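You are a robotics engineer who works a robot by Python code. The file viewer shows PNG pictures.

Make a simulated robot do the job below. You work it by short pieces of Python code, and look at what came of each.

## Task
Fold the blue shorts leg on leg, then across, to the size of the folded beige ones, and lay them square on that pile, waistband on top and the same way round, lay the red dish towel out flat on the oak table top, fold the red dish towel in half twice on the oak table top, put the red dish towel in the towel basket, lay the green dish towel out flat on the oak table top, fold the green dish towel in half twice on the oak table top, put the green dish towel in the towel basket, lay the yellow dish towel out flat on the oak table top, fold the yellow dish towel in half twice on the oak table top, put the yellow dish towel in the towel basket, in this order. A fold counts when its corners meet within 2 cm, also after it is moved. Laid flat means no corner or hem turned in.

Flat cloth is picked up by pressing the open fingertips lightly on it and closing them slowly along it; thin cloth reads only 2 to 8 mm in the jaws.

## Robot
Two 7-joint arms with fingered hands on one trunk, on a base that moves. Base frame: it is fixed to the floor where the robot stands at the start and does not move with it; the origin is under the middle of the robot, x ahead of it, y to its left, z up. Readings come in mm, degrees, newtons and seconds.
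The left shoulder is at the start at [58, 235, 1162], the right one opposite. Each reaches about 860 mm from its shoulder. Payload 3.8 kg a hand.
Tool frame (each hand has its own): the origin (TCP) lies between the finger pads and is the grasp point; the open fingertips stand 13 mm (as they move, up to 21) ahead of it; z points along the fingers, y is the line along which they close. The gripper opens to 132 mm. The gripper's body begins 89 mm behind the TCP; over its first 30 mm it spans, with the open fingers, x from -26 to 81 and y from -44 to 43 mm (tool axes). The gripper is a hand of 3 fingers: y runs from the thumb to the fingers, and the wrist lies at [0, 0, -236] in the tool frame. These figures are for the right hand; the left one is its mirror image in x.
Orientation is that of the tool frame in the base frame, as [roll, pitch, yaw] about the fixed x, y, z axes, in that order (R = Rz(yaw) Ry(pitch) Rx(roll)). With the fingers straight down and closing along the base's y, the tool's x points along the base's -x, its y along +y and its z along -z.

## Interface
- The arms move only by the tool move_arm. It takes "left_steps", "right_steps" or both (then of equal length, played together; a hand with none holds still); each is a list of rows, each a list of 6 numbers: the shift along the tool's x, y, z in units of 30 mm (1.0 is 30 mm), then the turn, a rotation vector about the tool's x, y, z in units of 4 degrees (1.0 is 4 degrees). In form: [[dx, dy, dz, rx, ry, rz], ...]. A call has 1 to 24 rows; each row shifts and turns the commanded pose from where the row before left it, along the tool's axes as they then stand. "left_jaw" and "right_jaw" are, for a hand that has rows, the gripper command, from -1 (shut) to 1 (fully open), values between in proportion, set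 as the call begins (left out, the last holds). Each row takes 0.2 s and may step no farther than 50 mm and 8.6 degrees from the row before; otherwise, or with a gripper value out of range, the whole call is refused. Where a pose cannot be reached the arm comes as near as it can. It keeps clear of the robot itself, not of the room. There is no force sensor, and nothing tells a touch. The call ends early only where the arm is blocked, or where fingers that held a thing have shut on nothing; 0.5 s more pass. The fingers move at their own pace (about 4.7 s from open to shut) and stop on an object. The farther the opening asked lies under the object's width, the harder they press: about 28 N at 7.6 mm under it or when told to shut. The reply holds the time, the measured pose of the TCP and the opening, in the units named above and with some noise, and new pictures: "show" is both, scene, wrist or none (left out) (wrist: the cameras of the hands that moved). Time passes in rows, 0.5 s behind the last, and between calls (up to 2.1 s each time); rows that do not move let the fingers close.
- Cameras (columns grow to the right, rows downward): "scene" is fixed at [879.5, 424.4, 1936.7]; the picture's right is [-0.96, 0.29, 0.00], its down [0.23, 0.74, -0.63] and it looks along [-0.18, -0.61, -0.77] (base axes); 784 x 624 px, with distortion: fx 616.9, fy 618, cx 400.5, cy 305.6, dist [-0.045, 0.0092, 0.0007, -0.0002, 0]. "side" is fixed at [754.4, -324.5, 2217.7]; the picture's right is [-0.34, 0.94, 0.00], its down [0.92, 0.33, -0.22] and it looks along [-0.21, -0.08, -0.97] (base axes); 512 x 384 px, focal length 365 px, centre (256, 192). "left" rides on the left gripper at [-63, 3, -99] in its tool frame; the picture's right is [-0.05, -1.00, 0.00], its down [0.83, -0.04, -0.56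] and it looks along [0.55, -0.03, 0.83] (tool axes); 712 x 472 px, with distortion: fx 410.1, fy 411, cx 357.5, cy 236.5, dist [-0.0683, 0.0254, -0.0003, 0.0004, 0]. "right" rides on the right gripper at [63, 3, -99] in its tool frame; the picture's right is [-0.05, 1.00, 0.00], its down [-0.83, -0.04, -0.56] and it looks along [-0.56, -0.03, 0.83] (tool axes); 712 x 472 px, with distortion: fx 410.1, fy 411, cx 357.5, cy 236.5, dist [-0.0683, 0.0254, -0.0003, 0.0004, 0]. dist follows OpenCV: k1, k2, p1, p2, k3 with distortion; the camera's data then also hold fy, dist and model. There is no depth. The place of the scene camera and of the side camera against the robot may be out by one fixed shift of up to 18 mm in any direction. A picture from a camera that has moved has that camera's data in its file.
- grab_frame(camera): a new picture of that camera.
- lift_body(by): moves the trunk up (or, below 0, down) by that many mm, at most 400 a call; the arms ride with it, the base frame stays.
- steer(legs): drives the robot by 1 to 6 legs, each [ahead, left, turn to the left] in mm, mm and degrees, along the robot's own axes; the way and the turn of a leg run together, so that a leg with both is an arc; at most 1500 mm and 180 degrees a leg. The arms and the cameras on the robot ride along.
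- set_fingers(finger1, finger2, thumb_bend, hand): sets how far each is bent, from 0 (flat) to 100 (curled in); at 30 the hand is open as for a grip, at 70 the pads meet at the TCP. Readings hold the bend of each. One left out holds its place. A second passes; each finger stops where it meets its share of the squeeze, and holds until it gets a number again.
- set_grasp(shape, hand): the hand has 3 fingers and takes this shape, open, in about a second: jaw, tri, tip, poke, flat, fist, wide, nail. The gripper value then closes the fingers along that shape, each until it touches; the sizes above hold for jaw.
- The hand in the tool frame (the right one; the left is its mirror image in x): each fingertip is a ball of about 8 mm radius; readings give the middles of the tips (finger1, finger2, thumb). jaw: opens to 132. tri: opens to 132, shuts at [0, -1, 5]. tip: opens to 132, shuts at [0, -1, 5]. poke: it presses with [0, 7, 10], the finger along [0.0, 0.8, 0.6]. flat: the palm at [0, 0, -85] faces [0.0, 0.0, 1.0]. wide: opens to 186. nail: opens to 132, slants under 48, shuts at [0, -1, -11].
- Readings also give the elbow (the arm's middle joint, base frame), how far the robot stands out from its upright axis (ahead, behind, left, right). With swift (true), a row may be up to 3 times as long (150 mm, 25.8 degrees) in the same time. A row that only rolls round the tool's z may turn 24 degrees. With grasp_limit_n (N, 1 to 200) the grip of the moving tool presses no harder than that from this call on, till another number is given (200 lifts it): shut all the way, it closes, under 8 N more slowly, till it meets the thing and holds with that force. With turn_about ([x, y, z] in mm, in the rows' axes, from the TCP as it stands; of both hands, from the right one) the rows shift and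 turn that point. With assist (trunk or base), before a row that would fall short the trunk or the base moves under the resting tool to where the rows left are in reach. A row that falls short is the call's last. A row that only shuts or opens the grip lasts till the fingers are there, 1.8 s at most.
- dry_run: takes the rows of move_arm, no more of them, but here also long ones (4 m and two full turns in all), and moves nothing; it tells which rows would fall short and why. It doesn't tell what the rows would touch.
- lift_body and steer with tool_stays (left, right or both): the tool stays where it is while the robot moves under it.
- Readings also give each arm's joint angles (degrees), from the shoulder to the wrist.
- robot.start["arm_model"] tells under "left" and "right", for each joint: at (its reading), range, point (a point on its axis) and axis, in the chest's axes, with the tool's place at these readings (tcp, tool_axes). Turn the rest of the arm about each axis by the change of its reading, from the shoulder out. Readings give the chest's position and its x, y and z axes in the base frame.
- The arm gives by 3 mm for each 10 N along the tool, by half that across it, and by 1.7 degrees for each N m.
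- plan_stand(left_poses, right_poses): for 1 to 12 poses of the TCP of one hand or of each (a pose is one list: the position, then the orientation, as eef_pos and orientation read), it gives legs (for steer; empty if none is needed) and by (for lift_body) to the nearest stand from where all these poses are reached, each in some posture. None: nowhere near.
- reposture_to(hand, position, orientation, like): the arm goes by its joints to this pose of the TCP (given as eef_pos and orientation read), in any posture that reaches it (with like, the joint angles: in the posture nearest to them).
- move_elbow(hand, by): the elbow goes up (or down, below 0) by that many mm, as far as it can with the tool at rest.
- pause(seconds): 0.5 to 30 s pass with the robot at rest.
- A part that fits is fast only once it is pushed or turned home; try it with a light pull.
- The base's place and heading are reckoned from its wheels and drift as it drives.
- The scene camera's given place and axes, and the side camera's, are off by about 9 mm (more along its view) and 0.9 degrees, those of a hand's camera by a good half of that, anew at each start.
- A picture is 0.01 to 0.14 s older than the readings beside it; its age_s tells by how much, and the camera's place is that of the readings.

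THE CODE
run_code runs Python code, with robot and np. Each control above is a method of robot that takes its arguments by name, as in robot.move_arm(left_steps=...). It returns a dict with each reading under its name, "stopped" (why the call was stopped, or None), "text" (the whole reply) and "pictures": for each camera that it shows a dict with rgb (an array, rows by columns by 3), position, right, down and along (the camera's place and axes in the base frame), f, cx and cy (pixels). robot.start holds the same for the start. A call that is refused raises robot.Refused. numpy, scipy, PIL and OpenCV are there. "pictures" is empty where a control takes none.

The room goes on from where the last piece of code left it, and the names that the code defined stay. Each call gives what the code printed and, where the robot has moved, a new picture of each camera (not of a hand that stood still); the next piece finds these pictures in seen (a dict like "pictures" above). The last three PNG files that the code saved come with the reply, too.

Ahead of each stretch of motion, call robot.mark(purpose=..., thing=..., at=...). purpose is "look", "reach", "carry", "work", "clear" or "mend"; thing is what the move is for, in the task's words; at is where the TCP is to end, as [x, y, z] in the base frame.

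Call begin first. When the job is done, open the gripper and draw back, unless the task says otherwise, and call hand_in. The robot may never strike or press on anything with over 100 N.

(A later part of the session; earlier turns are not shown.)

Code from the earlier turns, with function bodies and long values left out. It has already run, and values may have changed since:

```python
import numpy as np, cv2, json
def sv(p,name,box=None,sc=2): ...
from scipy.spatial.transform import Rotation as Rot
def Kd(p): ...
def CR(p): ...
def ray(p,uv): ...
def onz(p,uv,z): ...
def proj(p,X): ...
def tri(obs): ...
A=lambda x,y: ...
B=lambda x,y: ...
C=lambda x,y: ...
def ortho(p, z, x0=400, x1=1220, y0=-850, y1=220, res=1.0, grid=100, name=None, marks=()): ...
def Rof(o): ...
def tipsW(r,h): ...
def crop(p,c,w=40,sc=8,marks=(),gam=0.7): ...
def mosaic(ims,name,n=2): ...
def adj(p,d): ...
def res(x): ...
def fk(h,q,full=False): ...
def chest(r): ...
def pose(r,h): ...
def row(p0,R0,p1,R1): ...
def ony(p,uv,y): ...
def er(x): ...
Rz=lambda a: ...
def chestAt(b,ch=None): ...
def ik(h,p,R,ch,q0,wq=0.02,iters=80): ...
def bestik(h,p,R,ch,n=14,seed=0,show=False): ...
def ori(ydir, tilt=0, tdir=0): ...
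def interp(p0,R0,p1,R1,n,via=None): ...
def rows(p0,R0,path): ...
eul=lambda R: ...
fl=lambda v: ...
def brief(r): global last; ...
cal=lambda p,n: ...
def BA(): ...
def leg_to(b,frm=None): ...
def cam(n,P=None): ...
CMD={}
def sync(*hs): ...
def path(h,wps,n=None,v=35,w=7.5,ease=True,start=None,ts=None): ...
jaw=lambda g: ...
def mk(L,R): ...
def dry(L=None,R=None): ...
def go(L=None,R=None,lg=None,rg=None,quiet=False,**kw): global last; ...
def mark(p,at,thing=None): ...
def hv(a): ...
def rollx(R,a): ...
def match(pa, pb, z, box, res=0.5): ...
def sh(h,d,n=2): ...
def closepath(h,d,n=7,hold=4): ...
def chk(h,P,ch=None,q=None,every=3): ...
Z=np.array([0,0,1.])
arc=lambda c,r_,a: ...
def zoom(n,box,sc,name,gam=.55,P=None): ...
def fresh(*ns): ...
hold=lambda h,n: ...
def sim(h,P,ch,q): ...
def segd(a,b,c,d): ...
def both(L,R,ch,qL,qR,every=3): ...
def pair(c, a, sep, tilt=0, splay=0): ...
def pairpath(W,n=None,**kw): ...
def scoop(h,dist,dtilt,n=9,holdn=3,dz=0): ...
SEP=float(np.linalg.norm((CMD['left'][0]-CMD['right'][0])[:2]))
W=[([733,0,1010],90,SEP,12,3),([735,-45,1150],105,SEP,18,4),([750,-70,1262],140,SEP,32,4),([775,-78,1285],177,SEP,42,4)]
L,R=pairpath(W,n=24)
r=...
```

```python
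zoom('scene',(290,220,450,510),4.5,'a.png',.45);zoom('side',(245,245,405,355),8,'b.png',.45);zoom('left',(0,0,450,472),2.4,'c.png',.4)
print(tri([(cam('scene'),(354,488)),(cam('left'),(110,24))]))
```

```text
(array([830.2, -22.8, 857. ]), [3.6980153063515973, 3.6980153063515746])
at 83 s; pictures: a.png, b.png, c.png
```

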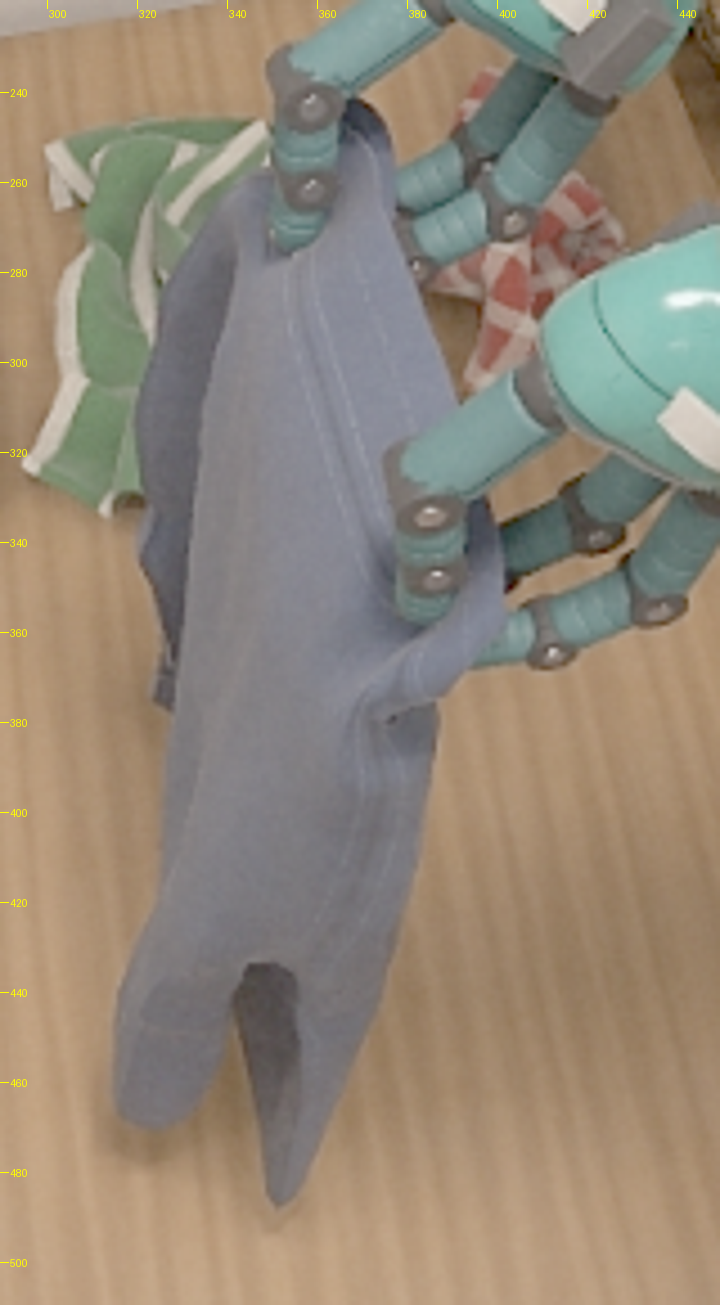

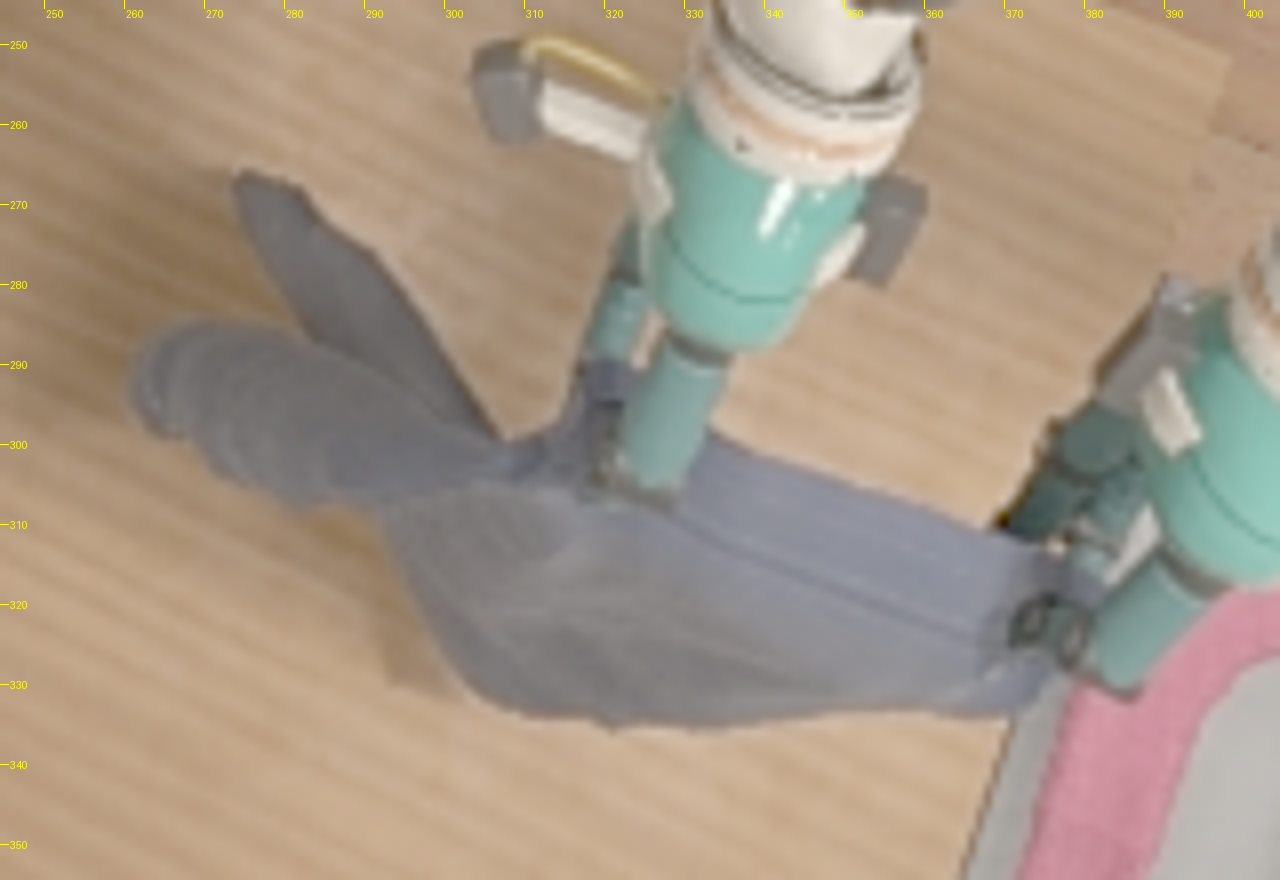

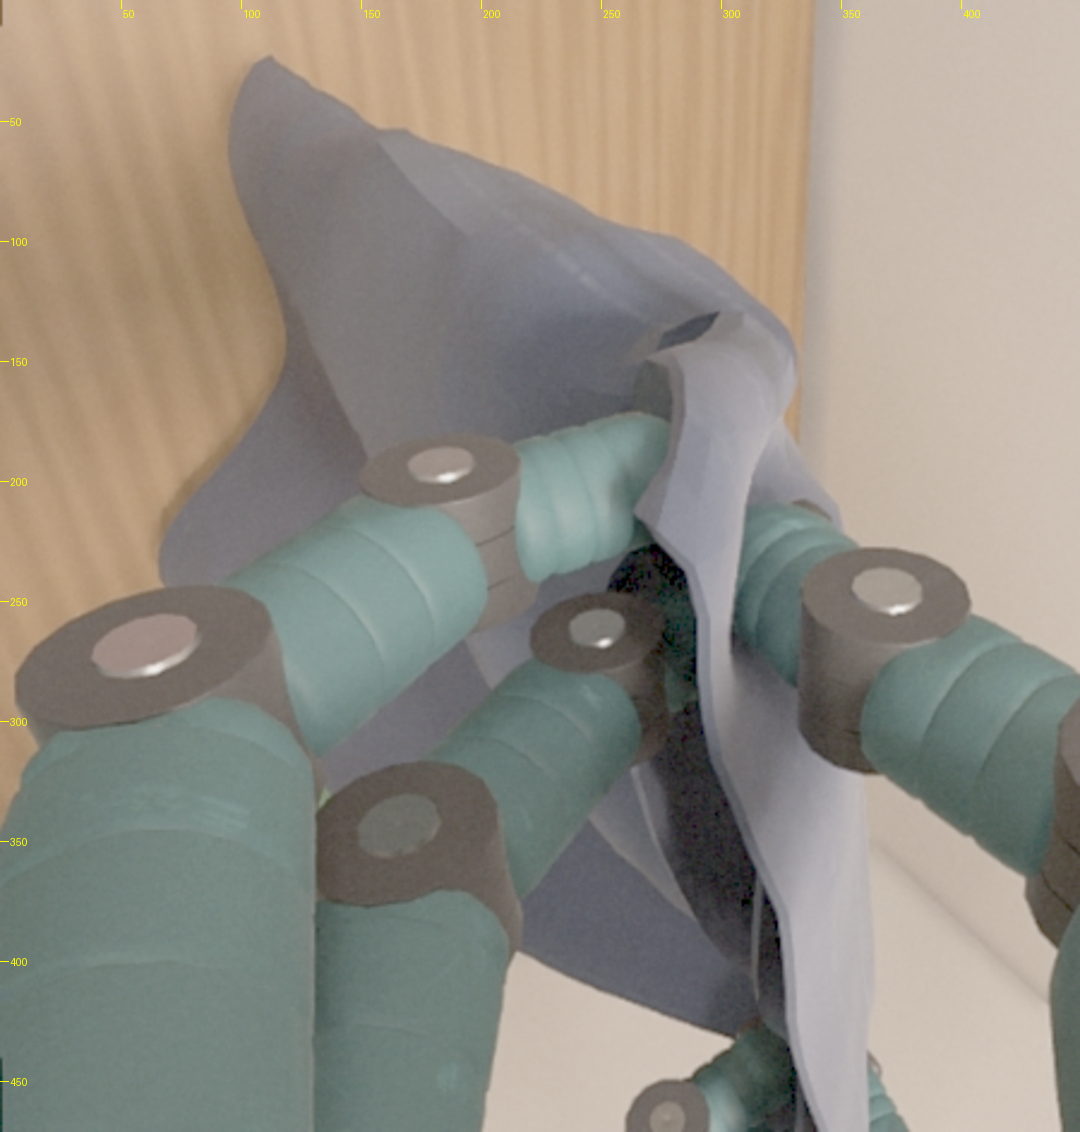

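```python
W=[([765,-78,1238],177,SEP,40,4),([680,-73,1165],177,SEP,28,4),([572,-68,1020],177,SEP,10,4)]
L,R=pairpath(W,n=18)
both(L,R,chest(last),last['left_joint angles'],last['right_joint angles'],4)
if dry(L,R):
    mark('work',L[-1][0]);r=go(L,R)
fresh();zoom('scene',(290,300,520,560),4.5,'a.png',.45);ortho(cam('side'),812,480,960,-350,120,.5,50,'c.png');
```

```text
0 L 0 [ 778.   -9. 1274.] [128.  61. -58. 105. -96. 101.  75.] R 0 [ 770. -147. 1274.] [ 141.   55.  -76.   98.   91.  -85. -110.] elR [ 500. -420. 1371.] d 171
4 L 0 [ 743.   -8. 1209.] [123.  63. -58. 115. -91. 101.  83.] R 0 [ 736. -146. 1209.] [ 137.   57.  -77.  108.   94.  -84. -102.] elR [ 504. -435. 1356.] d 171
8 L 0 [ 677.   -4. 1158.] [121.  64. -56. 125. -82. 101.  94.] R 0 [ 669. -142. 1158.] [136.  58. -76. 119. 101. -84. -94.] elR [ 502. -445. 1349.] d 171
12 L 0 [ 626.   -1. 1096.] [116.  63. -57. 134. -78.  97. 104.] R 0 [ 618. -139. 1096.] [132.  58. -77. 127. 104. -81. -86.] elR [ 511. -449. 1334.] d 171
16 L 0 [ 581.    1. 1029.] [109.  60. -59. 141. -79.  93. 111.] R 0 [ 573. -137. 1029.] [127.  56. -80. 134. 102. -76. -79.] elR [ 530. -446. 1308.] d 171
17 L 0 [ 576.    1. 1020.] [108.  60. -60. 142. -80.  92. 112.] R 0 [ 568. -137. 1020.] [126.  55. -80. 135. 102. -76. -78.] elR [ 533. -446. 1303.] d 171
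every row is in reach
t 89.5 stopped None base [256.9, -52.5, -7.8] chest [271.9, -52.2, 1148.8] trunk [-444.0, 38.0]
  left [573.4, 0.6, 1020.5] [-170.1, -4.0, -93.7] gap 0.0 q [108.  60. -61. 142. -80.  91. 112.] el [ 638.  300. 1238.]
  right [567.4, -135.8, 1020.8] [-169.8, 4.1, -92.3] gap 1.6 q [124.  55. -79. 135. 101. -77. -78.] el [ 534. -446. 1300.]
  err left [-2.2 -0.3  0.5] [-0.1  0.1 -0. ] gap 0.0 tipz [1013.9 1010.4 1018.3]
  err right [-1.   1.1  0.8] [ 0.2 -0.2 -0. ] gap 1.6 tipz [1012.7 1015.6 1020.3]
at 90 s; pictures: scene, right, left, side, a.png, c.png
```

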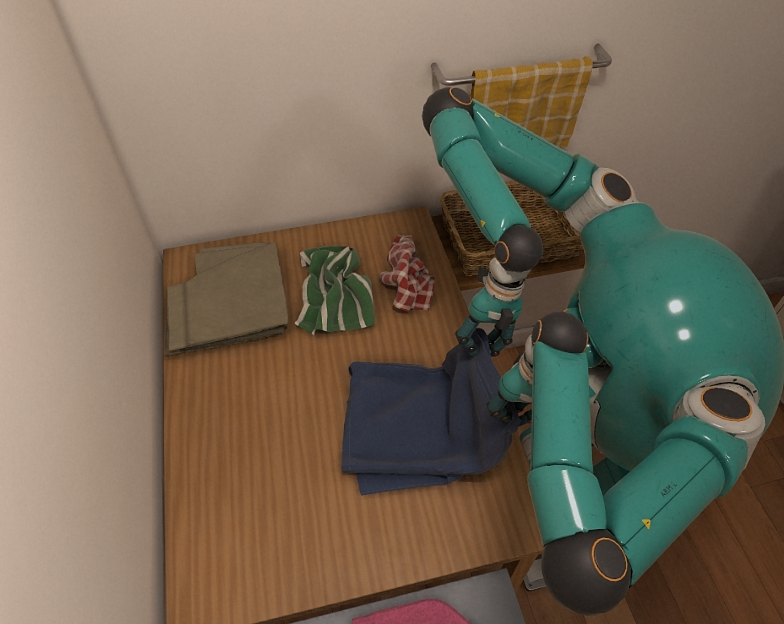

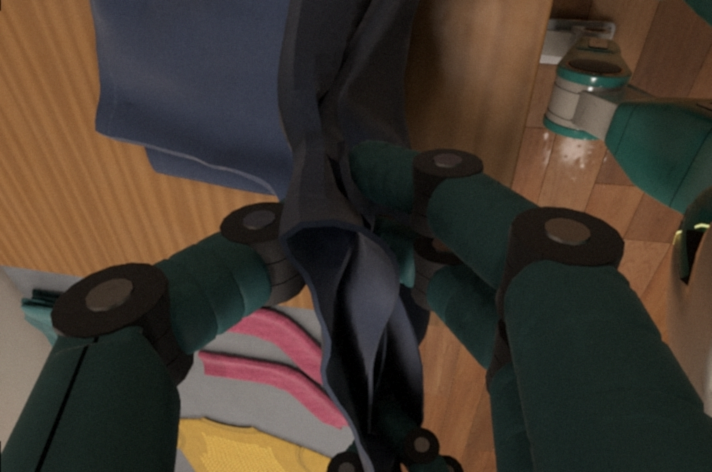

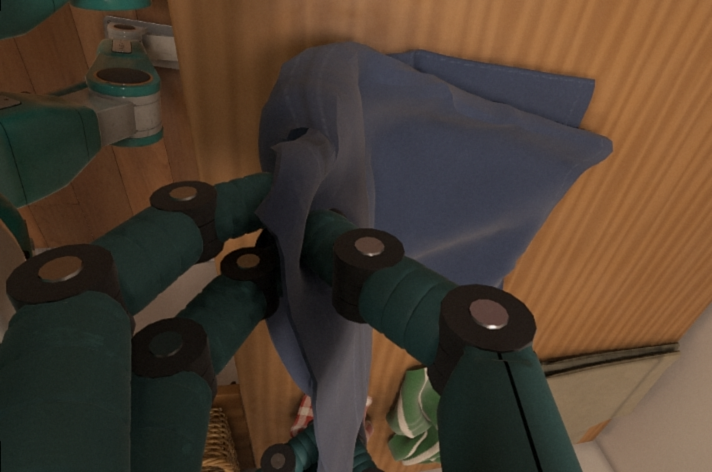

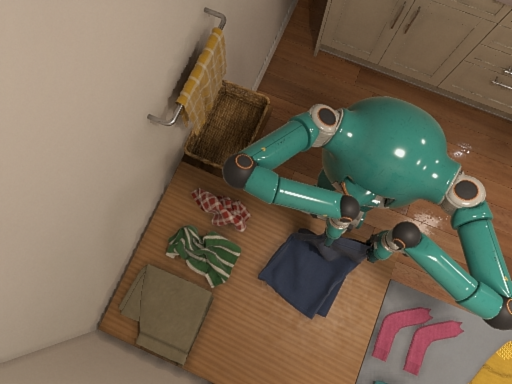

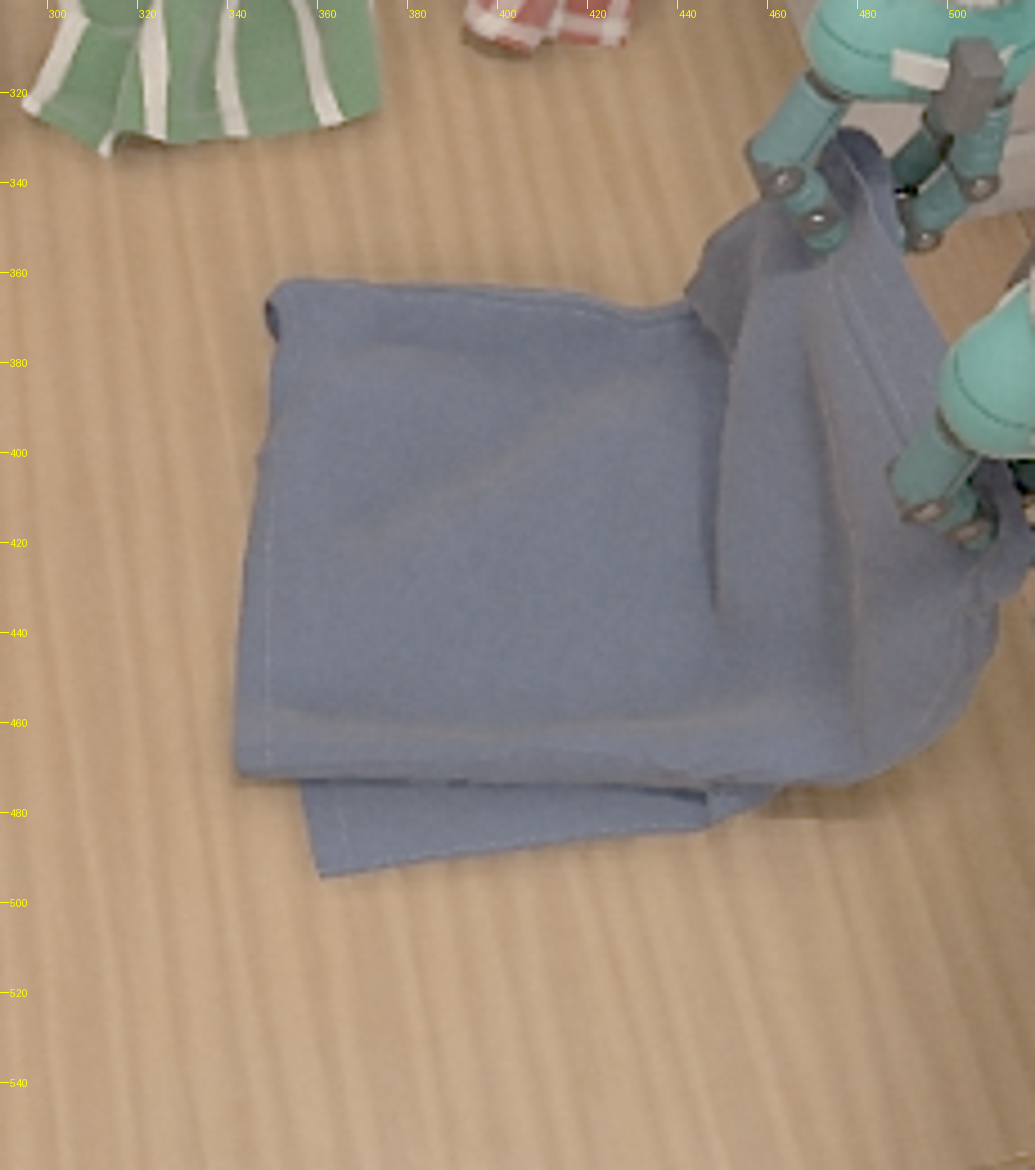

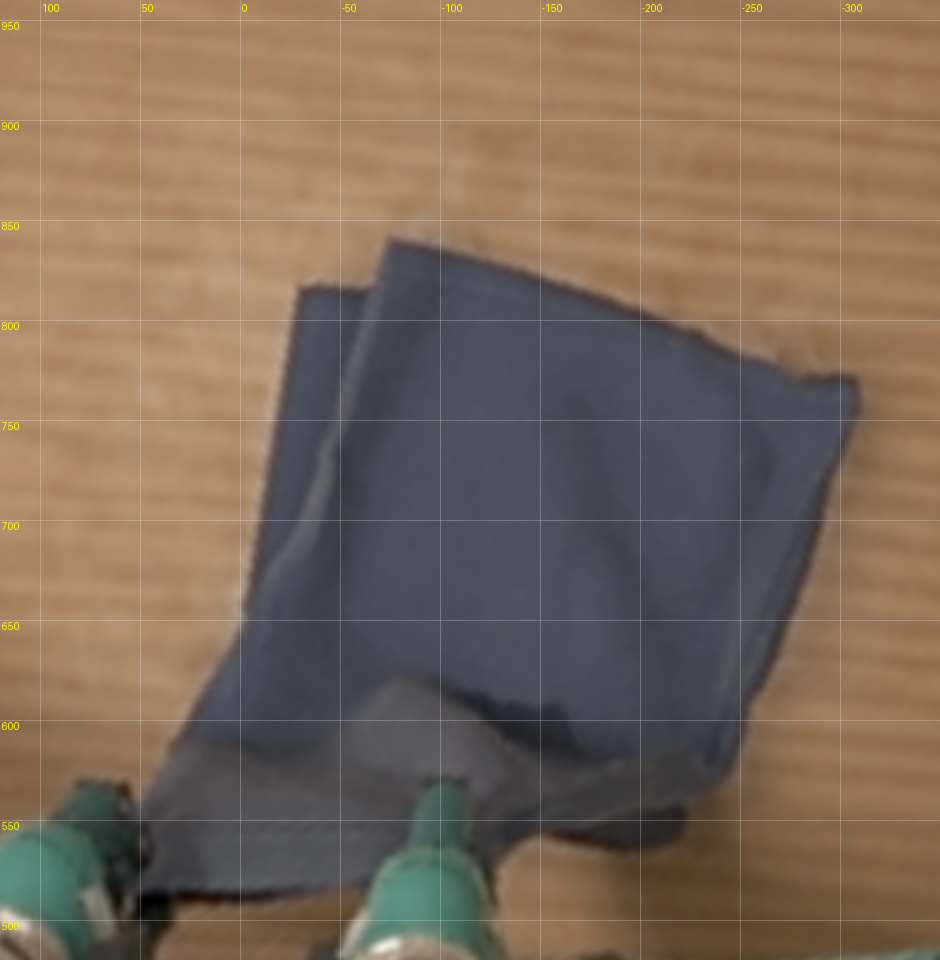

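```python
fresh('left','right')
zoom('left',(340,20,640,300),4.2,'a.png',.4);zoom('right',(60,0,320,230),5,'b.png',.4);zoom('scene',(330,430,500,505),8,'c.png',.4);
```

```text
at 90 s; pictures: a.png, b.png, c.png
```

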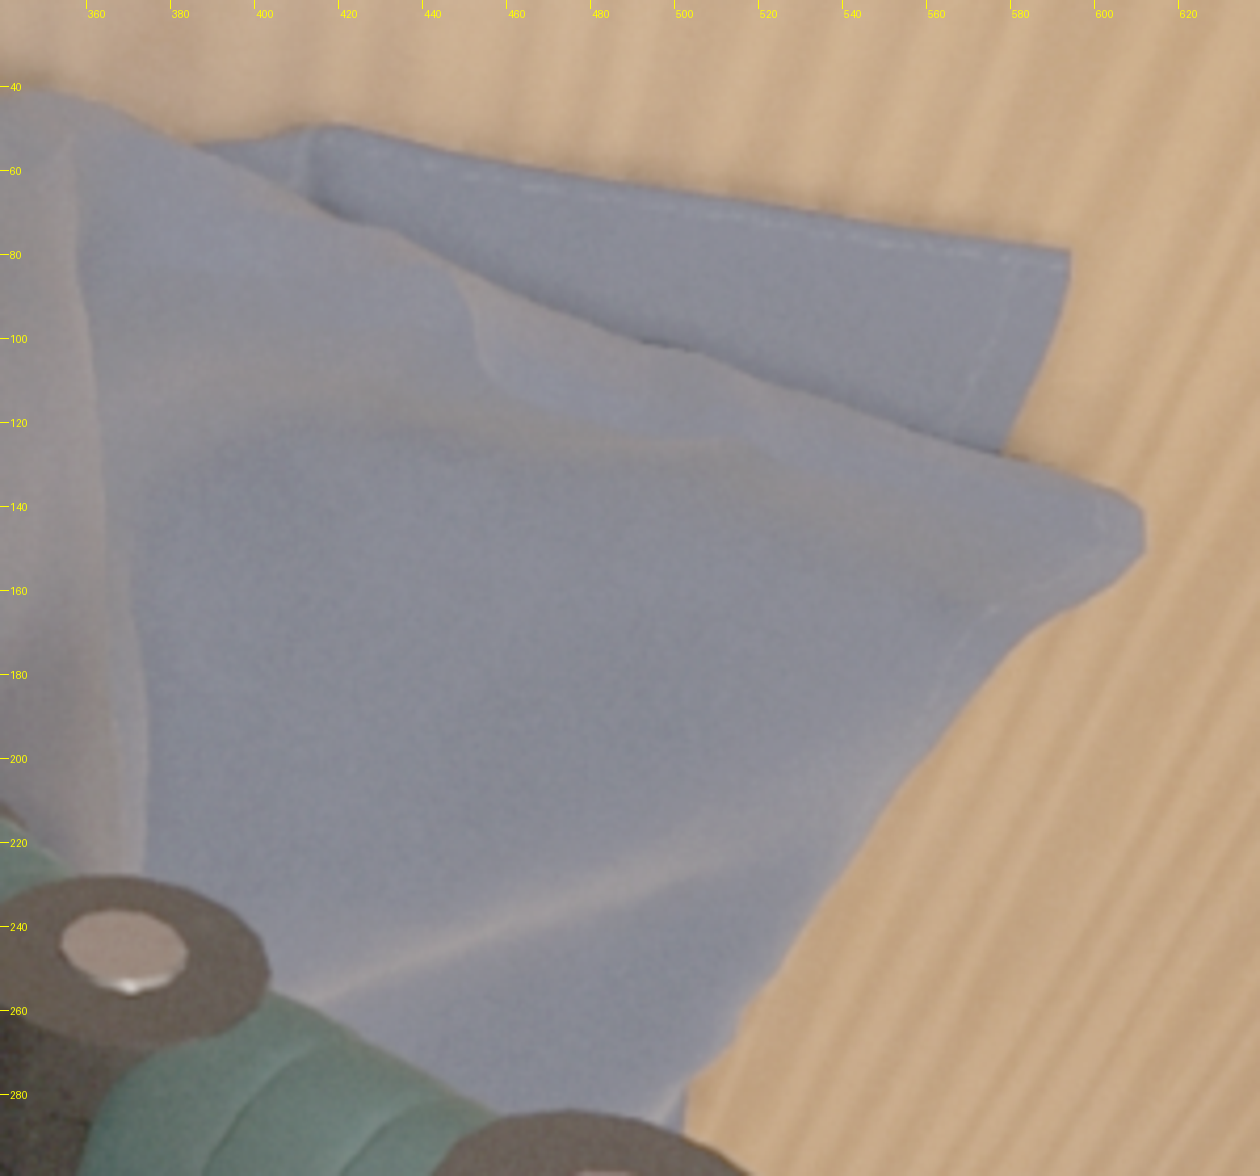

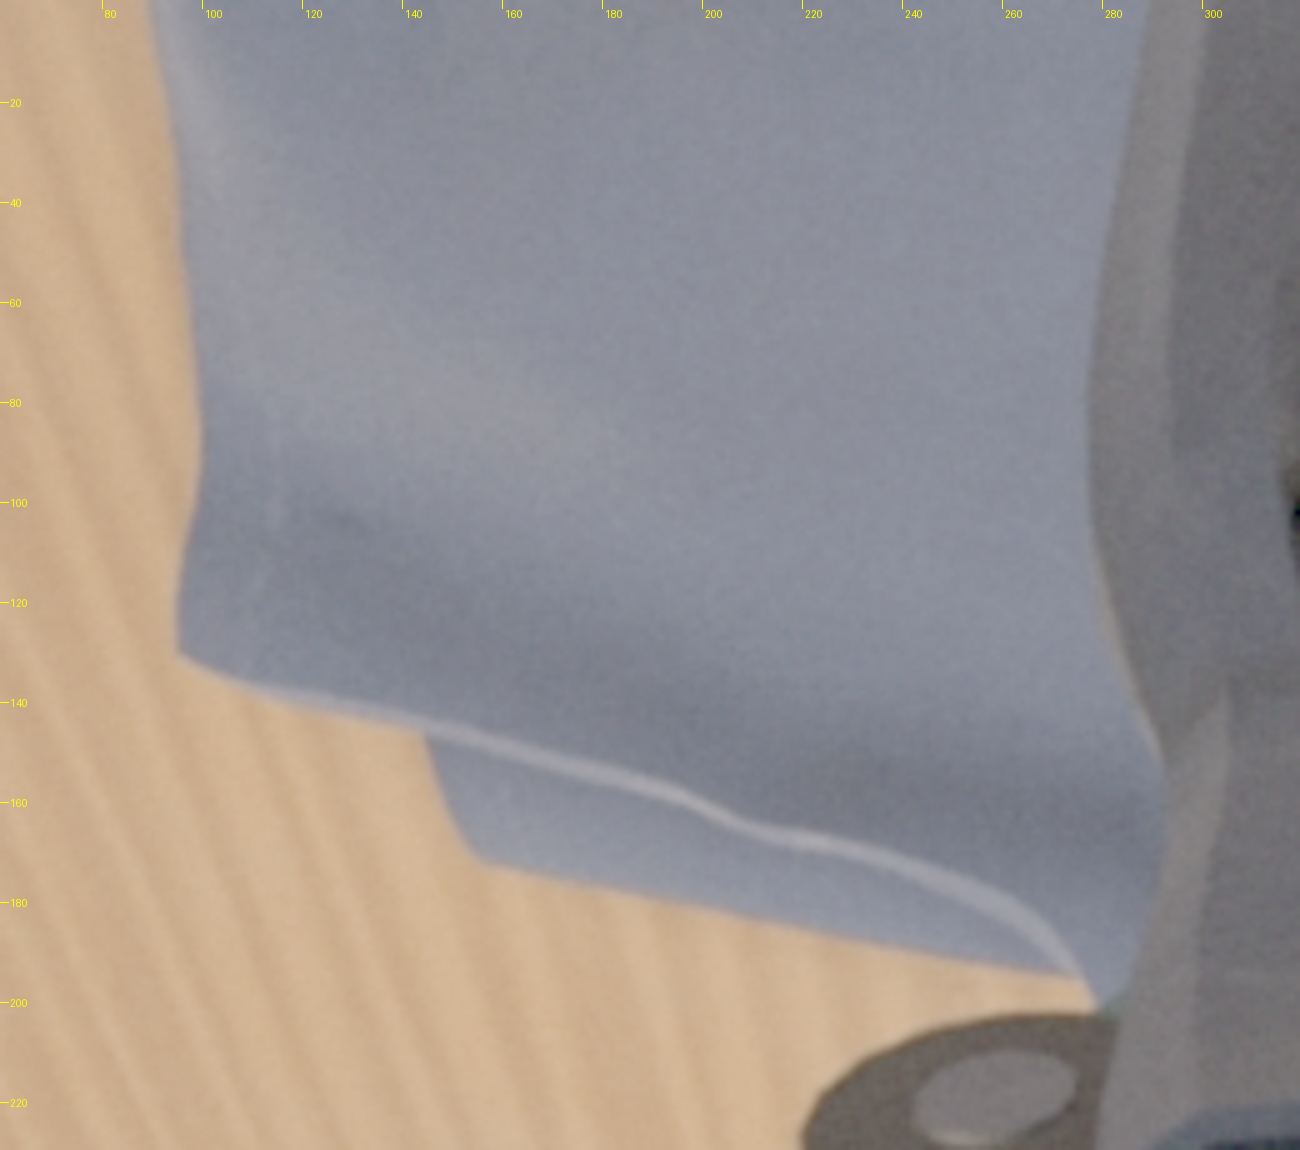

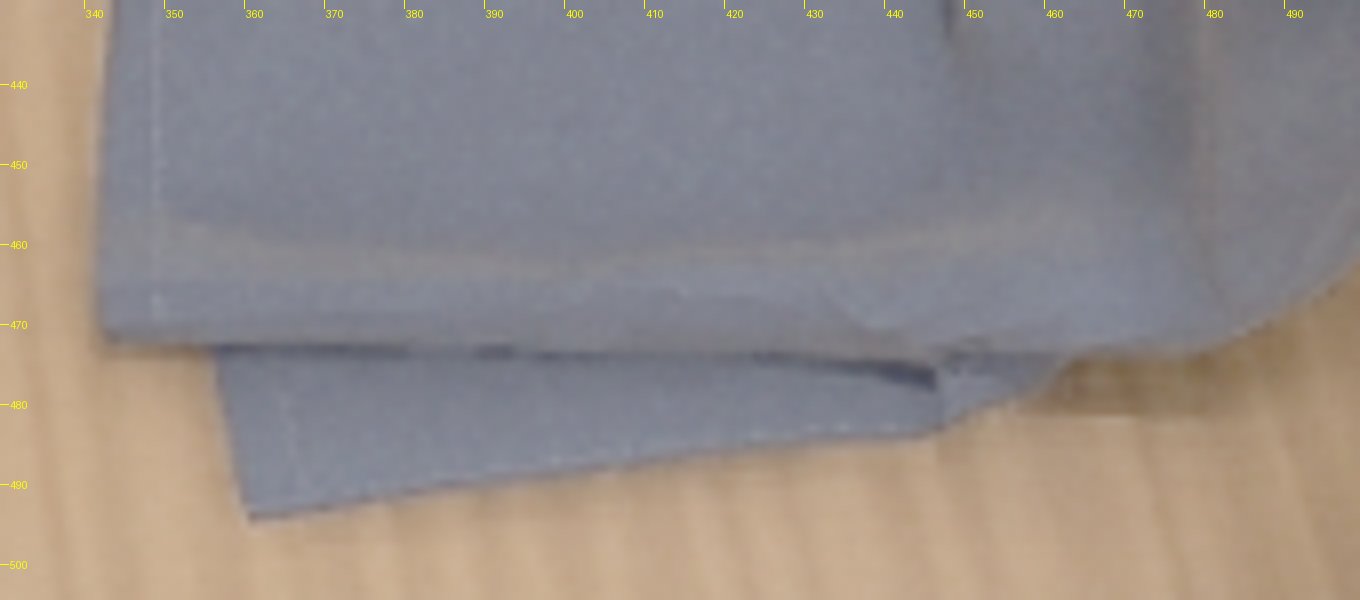

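```python
W=[([650,-72,1140],177,SEP,24,4),([735,-76,1272],172,SEP,40,4)]
L,R=pairpath(W,n=11)
if dry(L,R):
    mark('mend',[575,70,850]);r=go(L,R,quiet=True)
    r=robot.steer(legs=[leg_to((330,-5,2))]);brief(r);sync()
W=[([945,-12,1272],179,SEP,48,4),([940,-12,1236],179,SEP,48,4),([830,-8,1160],179,SEP,35,4),([700,-3,1010],179,SEP,18,4)]
L,R=pairpath(W,n=24);qL,qR=both(L,R,chest(last),last['left_joint angles'],last['right_joint angles'],4)
L2,R2=pairpath([([580,2,860],179,SEP,12,4)],n=8,start=(L[-1],R[-1]));both(L2,R2,chest(last),qL,qR,4);dry(L,R)
```

```text
every row is in reach
  err left [-2.2  0.6  0.1] [-0.   0.5  0.1] gap 0.0 tipz [1256.  1258.7 1268.9]
  err right [-1.2  1.   0.2] [0.1 0.3 0. ] gap 1.6 tipz [1263.4 1264.4 1276. ]
t 94.8 stopped stopped in leg 1: the robot was blocked (the scanner: something stands in the base's way); the commanded pose is now the measured one base [274.2, -38.2, -5.5] chest [288.6, -41.5, 1149.0] trunk [-444.0, 37.0]
  left [757.3, 21.2, 1271.8] [-140.3, -3.2, -98.2] gap 0.0 q [126.  63. -54. 110. -91. 102.  74.] el [ 606.  321. 1322.]
  right [744.0, -115.0, 1272.0] [-140.2, 3.2, -93.2] gap 1.6 q [143.  55. -74. 103.  94. -91. -99.] el [ 521. -398. 1383.]
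0 L 0 [ 780.   25. 1272.] [125.  63. -54. 107. -93. 101.  71.] R 0 [ 767. -111. 1272.] [ 142.   53.  -75.  100.   92.  -89. -102.] elR [ 529. -391. 1379.] d 170
4 L 0 [ 911.   50. 1272.] [ 120.   59.  -58.   87. -106.   91.   55.] R 0 [ 903.  -88. 1272.] [ 137.   40.  -79.   71.   84.  -79. -120.] elR [ 572. -329. 1351.] d 171
8 L 0 [ 945.   57. 1261.] [ 118.   58.  -59.   85. -111.   87.   54.] R 0 [ 943.  -81. 1268.] [ 135.   36.  -80.   64.   81.  -73. -125.] elR [ 583. -312. 1338.] d 170
12 L 0 [ 886.   59. 1191.] [ 112.   63.  -58.  100. -106.   90.   64.] R 0 [ 888.  -79. 1194.] [ 131.   42.  -81.   83.   82.  -76. -113.] elR [ 584. -348. 1325.] d 171
16 L 0 [ 802.   62. 1133.] [108.  68. -57. 116. -98.  94.  76.] R 0 [ 802.  -76. 1135.] [ 130.   46.  -80.  100.   87.  -80. -102.] elR [ 579. -372. 1320.] d 171
20 L 0 [ 737.   65. 1061.] [102.  70. -58. 127. -94.  93.  85.] R 0 [ 735.  -73. 1062.] [125.  47. -81. 111.  90. -79. -92.] elR [ 587. -382. 1298.] d 171
23 L 0 [ 701.   66. 1010.] [ 97.  70. -60. 133. -94.  90.  90.] R 0 [ 699.  -72. 1010.] [121.  45. -83. 117.  89. -77. -86.] elR [ 596. -382. 1277.] d 171
0 L 0 [693.  66. 999.] [ 96.  69. -60. 135. -95.  90.  92.] R 0 [690. -72. 999.] [121.  45. -83. 119.  88. -76. -84.] elR [ 598. -381. 1273.] d 171
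3 L 2 [641.  68. 935.] [  80.   64.  -54.  144. -105.   96.   99.] R 0 [639. -69. 935.] [116.  42. -88. 127.  80. -74. -73.] elR [ 610. -371. 1243.] d 170
4 L 9 [624.  69. 914.] [  61.   49.  -38.  144. -113.  114.   94.] R 0 [622. -69. 914.] [114.  40. -89. 129.  77. -74. -69.] elR [ 615. -366. 1230.] d 168
5 L 17 [607.  70. 892.] [  58.   48.  -40.  144. -116.  114.   94.] R 0 [605. -68. 892.] [112.  38. -91. 131.  74. -73. -65.] elR [ 620. -359. 1215.] d 165
6 L 24 [590.  71. 871.] [  54.   47.  -42.  144. -121.  114.   94.] R 0 [587. -67. 871.] [110.  36. -93. 132.  70. -73. -61.] elR [ 624. -352. 1199.] d 163
7 L 27 [581.  71. 860.] [  52.   46.  -43.  144. -123.  114.   94.] R 0 [579. -67. 860.] [109.  35. -94. 133.  69. -73. -60.] elR [ 625. -348. 1191.] d 162
every row is in reach
at 95 s; pictures: scene, right, left, side
```

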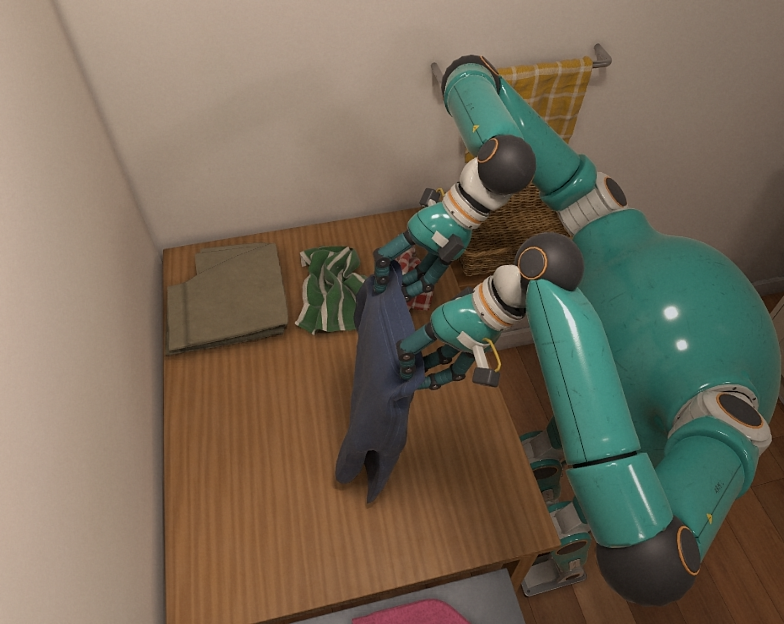

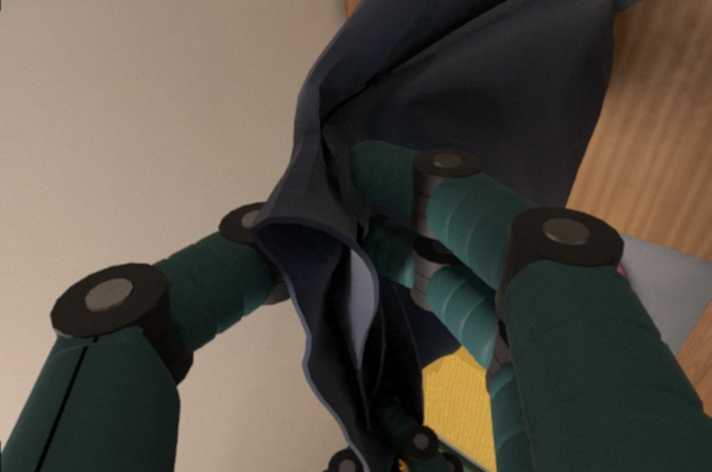

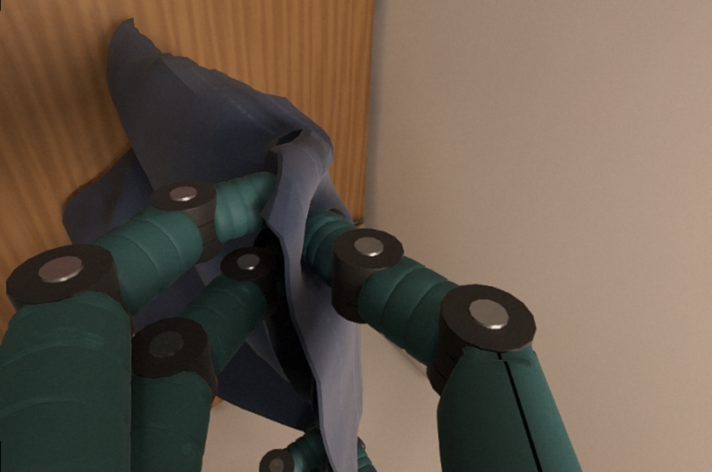

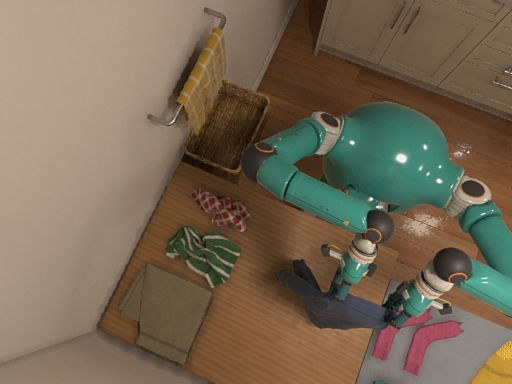

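```python
W=[([950,-85,1272],177,SEP,50,4),([948,-85,1234],177,SEP,50,4),([830,-79,1150],177,SEP,35,4),([700,-72,1005],177,SEP,16,4)]
L,R=pairpath(W,n=24);qL,qR=both(L,R,chest(last),last['left_joint angles'],last['right_joint angles'],6)
L2,R2=pairpath([([578,-66,868],177,SEP,6,4)],n=8,start=(L[-1],R[-1]));both(L2,R2,chest(last),qL,qR,4)
if dry(L,R):
    mark('mend',L2[-1][0]);r=go(L,R)
    if dry(L2,R2): r=go(L2,R2)
fresh();zoom('scene',(220,330,540,560),4,'a.png',.45);ortho(cam('side'),812,480,1100,-350,120,.5,50,'c.png');
```

```text
0 L 0 [ 780.   17. 1272.] [126.  62. -55. 107. -94. 101.  72.] R 0 [ 767. -119. 1272.] [ 142.   54.  -75.  100.   92.  -89. -102.] elR [ 526. -398. 1378.] d 170
6 L 0 [ 946.  -15. 1272.] [ 122.   49.  -61.   77. -112.   86.   55.] R 0 [ 938. -152. 1272.] [ 133.   46.  -80.   72.   81.  -74. -125.] elR [ 570. -368. 1338.] d 170
12 L 0 [ 901.  -14. 1188.] [ 115.   53.  -62.   93. -110.   89.   66.] R 0 [ 896. -152. 1189.] [ 128.   52.  -81.   89.   80.  -74. -115.] elR [ 569. -402. 1317.] d 171
18 L 0 [ 775.   -7. 1094.] [109.  56. -60. 115. -98.  95.  84.] R 0 [ 769. -145. 1095.] [ 125.   58.  -81.  112.   89.  -79. -100.] elR [ 557. -436. 1303.] d 171
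23 L 0 [ 704.   -3. 1005.] [101.  56. -62. 125. -96.  93.  93.] R 0 [ 696. -141. 1005.] [119.  57. -83. 123.  91. -76. -91.] elR [ 567. -443. 1272.] d 171
0 L 0 [695.  -3. 995.] [100.  55. -62. 127. -96.  93.  95.] R 0 [ 688. -140.  995.] [118.  57. -84. 124.  90. -75. -90.] elR [ 569. -444. 1268.] d 171
4 L 0 [625.   1. 917.] [  92.   52.  -68.  136. -102.   90.  106.] R 0 [ 618. -137.  917.] [111.  54. -89. 134.  82. -72. -77.] elR [ 584. -440. 1230.] d 171
7 L 0 [582.   3. 868.] [  86.   49.  -73.  140. -109.   89.  111.] R 0 [ 574. -135.  868.] [105.  50. -93. 138.  75. -71. -70.] elR [ 595. -431. 1195.] d 171
every row is in reach
t 102.4 stopped None base [274.2, -38.2, -5.5] chest [287.6, -41.4, 1150.5] trunk [-444.0, 37.0]
  left [703.8, -3.0, 1004.8] [-164.0, -3.7, -93.8] gap 0.0 q [102.  56. -64. 125. -95.  92.  94.] el [ 651.  313. 1204.]
  right [696.7, -140.6, 1005.3] [-163.7, 3.7, -91.8] gap 1.6 q [118.  57. -83. 122.  90. -76. -91.] el [ 567. -443. 1272.]
  err left [ 0.2  0.1 -0.2] [0.1 0.  0.3] gap 0.0 tipz [ 996.1  993.7 1003.3]
  err right [0.3 0.3 0.3] [-0.2 -0.3  0.1] gap 1.6 tipz [ 996.6  999.3 1004.8]
every row is in reach
t 104.5 stopped None base [274.2, -38.2, -5.5] chest [288.5, -41.6, 1148.9] trunk [-444.0, 37.0]
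  left [581.1, 2.0, 867.6] [-174.0, -3.9, -93.2] gap 0.0 q [  88.   49.  -76.  140. -109.   88.  112.] el [ 657.  301. 1114.]
  right [574.5, -135.2, 868.5] [-173.9, 4.0, -92.7] gap 1.6 q [105.  50. -93. 138.  74. -71. -70.] el [ 594. -431. 1195.]
  err left [-0.5 -0.9 -0.4] [0.1 0.  0.2] gap 0.0 tipz [862.5 858.1 866.9]
  err right [ 0.1 -0.3  0.5] [ 0.  -0.1 -0.1] gap 1.6 tipz [860.8 864.1 867.9]
at 105 s; pictures: scene, right, left, side, a.png, c.png
```

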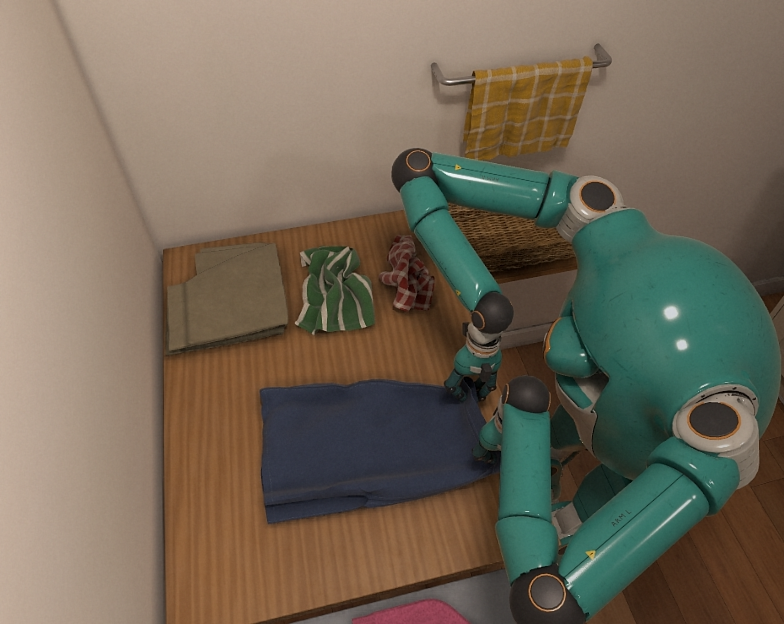

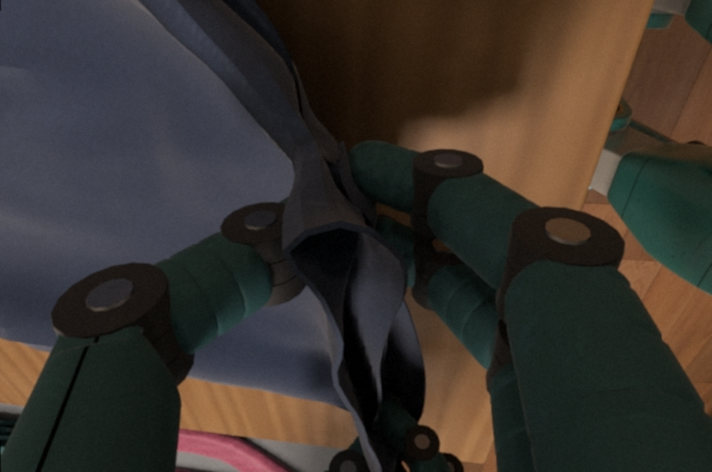

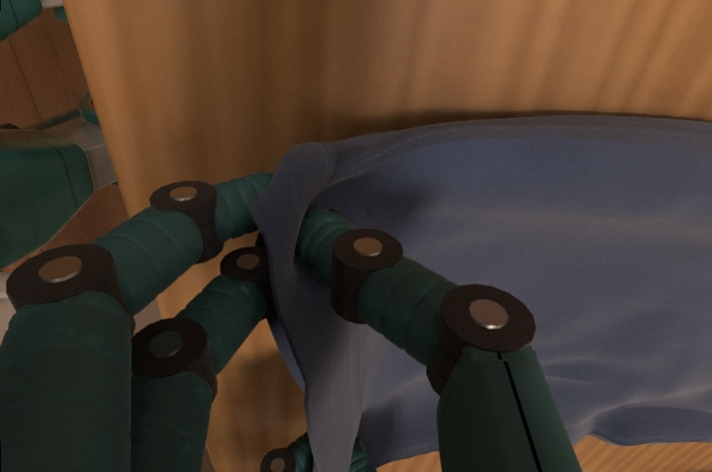

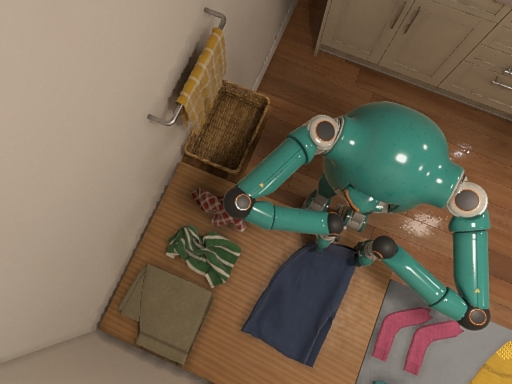

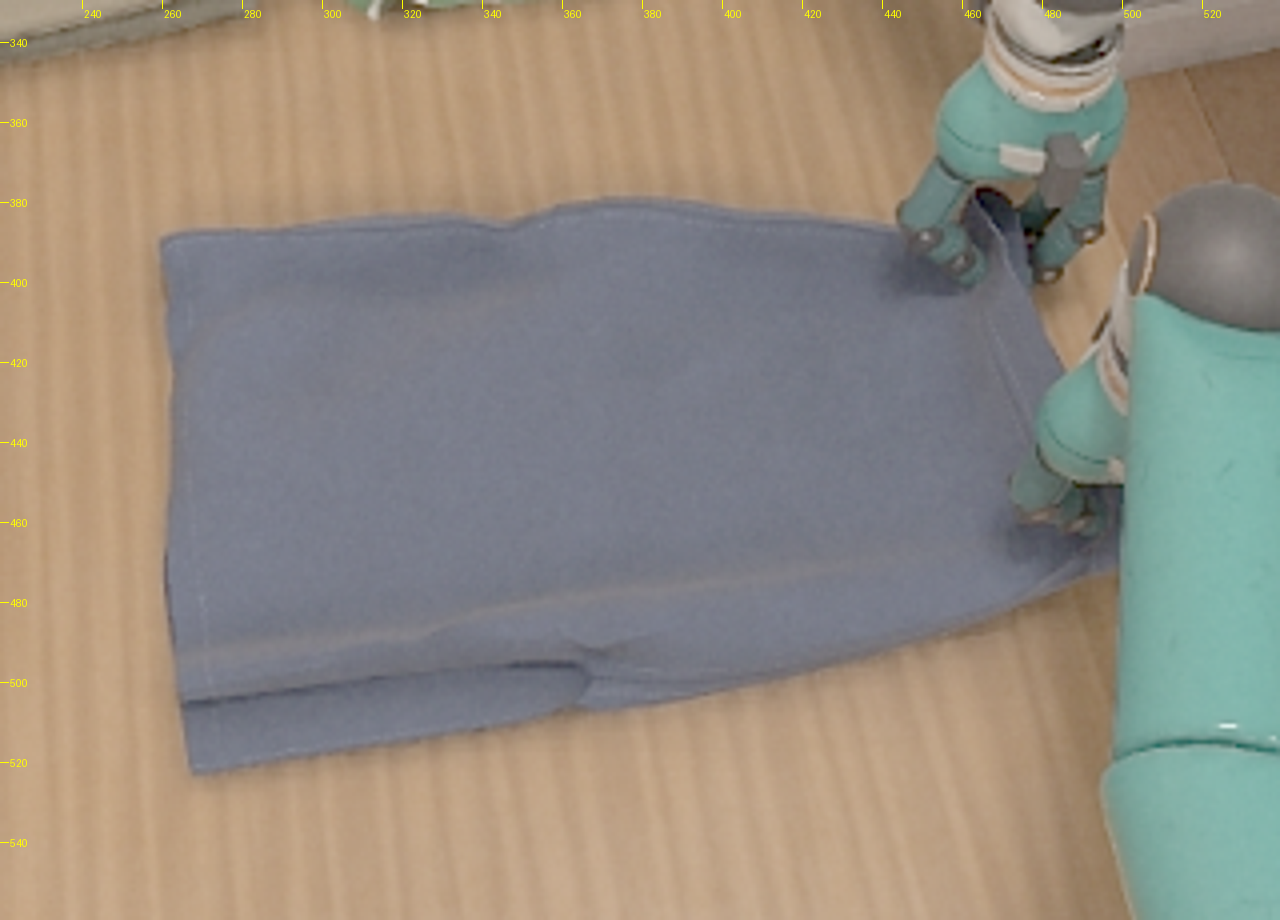

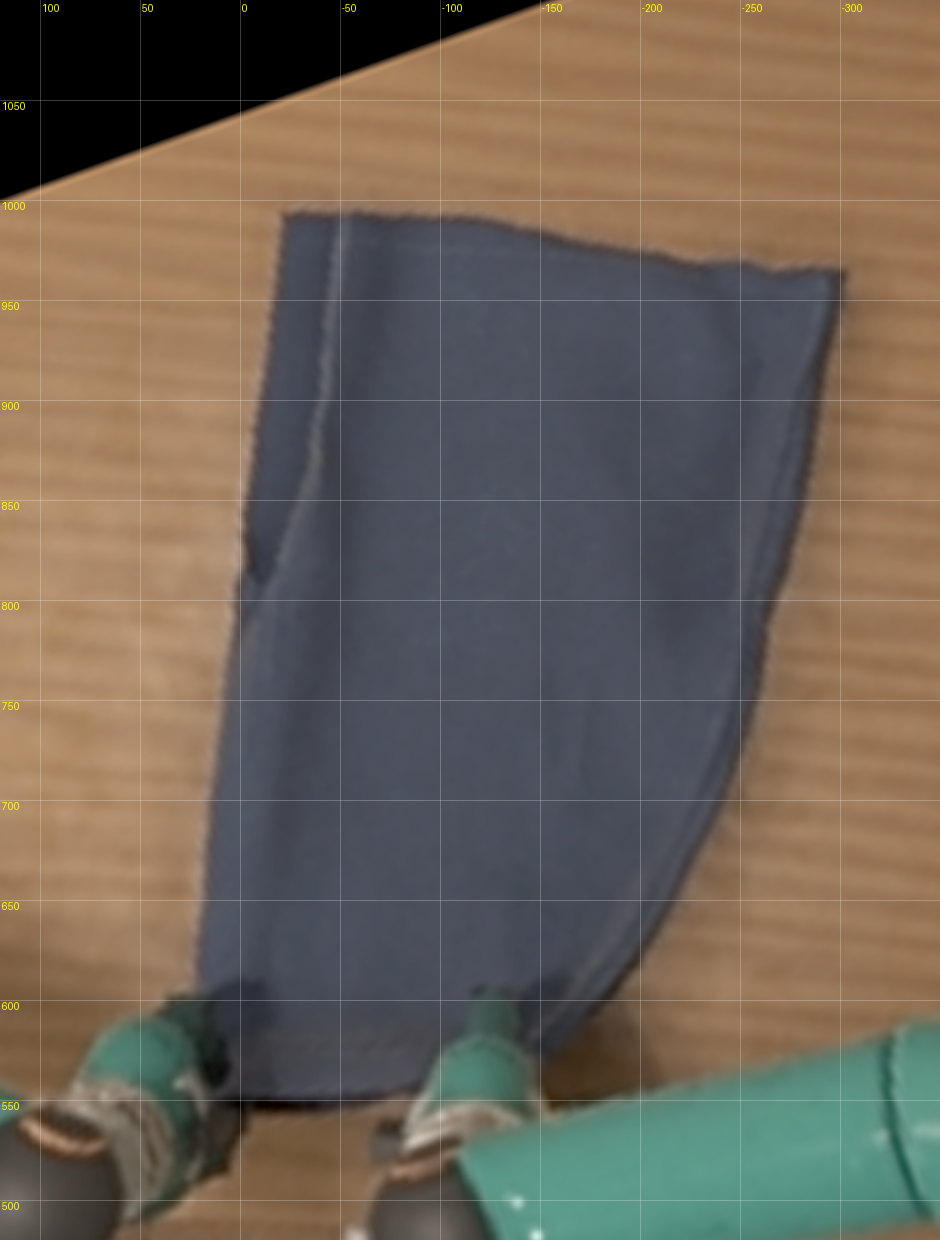

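```python
L,R=pairpath([([570,-66,866],177,SEP,2,4),([562,-66,872],177,SEP,-2,4),([570,-66,940],177,SEP,-2,4)],n=13,ts=[5,8,13])
if dry(L,R):
    mark('clear',L[-1][0]);r=go(L,R,lg=70,rg=70)
fresh();zoom('scene',(220,330,540,560),4,'a.png',.45);ortho(cam('side'),812,480,1100,-350,120,.5,50,'c.png');
```

```text
every row is in reach
t 107.7 stopped None base [274.2, -38.2, -5.5] chest [288.5, -41.4, 1148.9] trunk [-444.0, 37.0]
  left [572.9, 3.0, 940.0] [178.1, -4.0, -92.8] gap 70.2 q [ 94.  53. -65. 137. -87.  89. 108.] el [ 657.  308. 1157.]
  right [566.2, -135.2, 940.1] [177.8, 4.1, -93.1] gap 71.0 q [112.  55. -84. 135.  98. -73. -81.] el [ 578. -445. 1237.]
  err left [-0.7  0.1 -0. ] [-0.  -0.1  0.1] gap 70.2 tipz [935.6 937.1 933.9]
  err right [-0.2 -0.3  0.1] [0.1 0.2 0.1] gap 71.0 tipz [934.9 938.1 934.8]
at 108 s; pictures: scene, right, left, side, a.png, c.png
```

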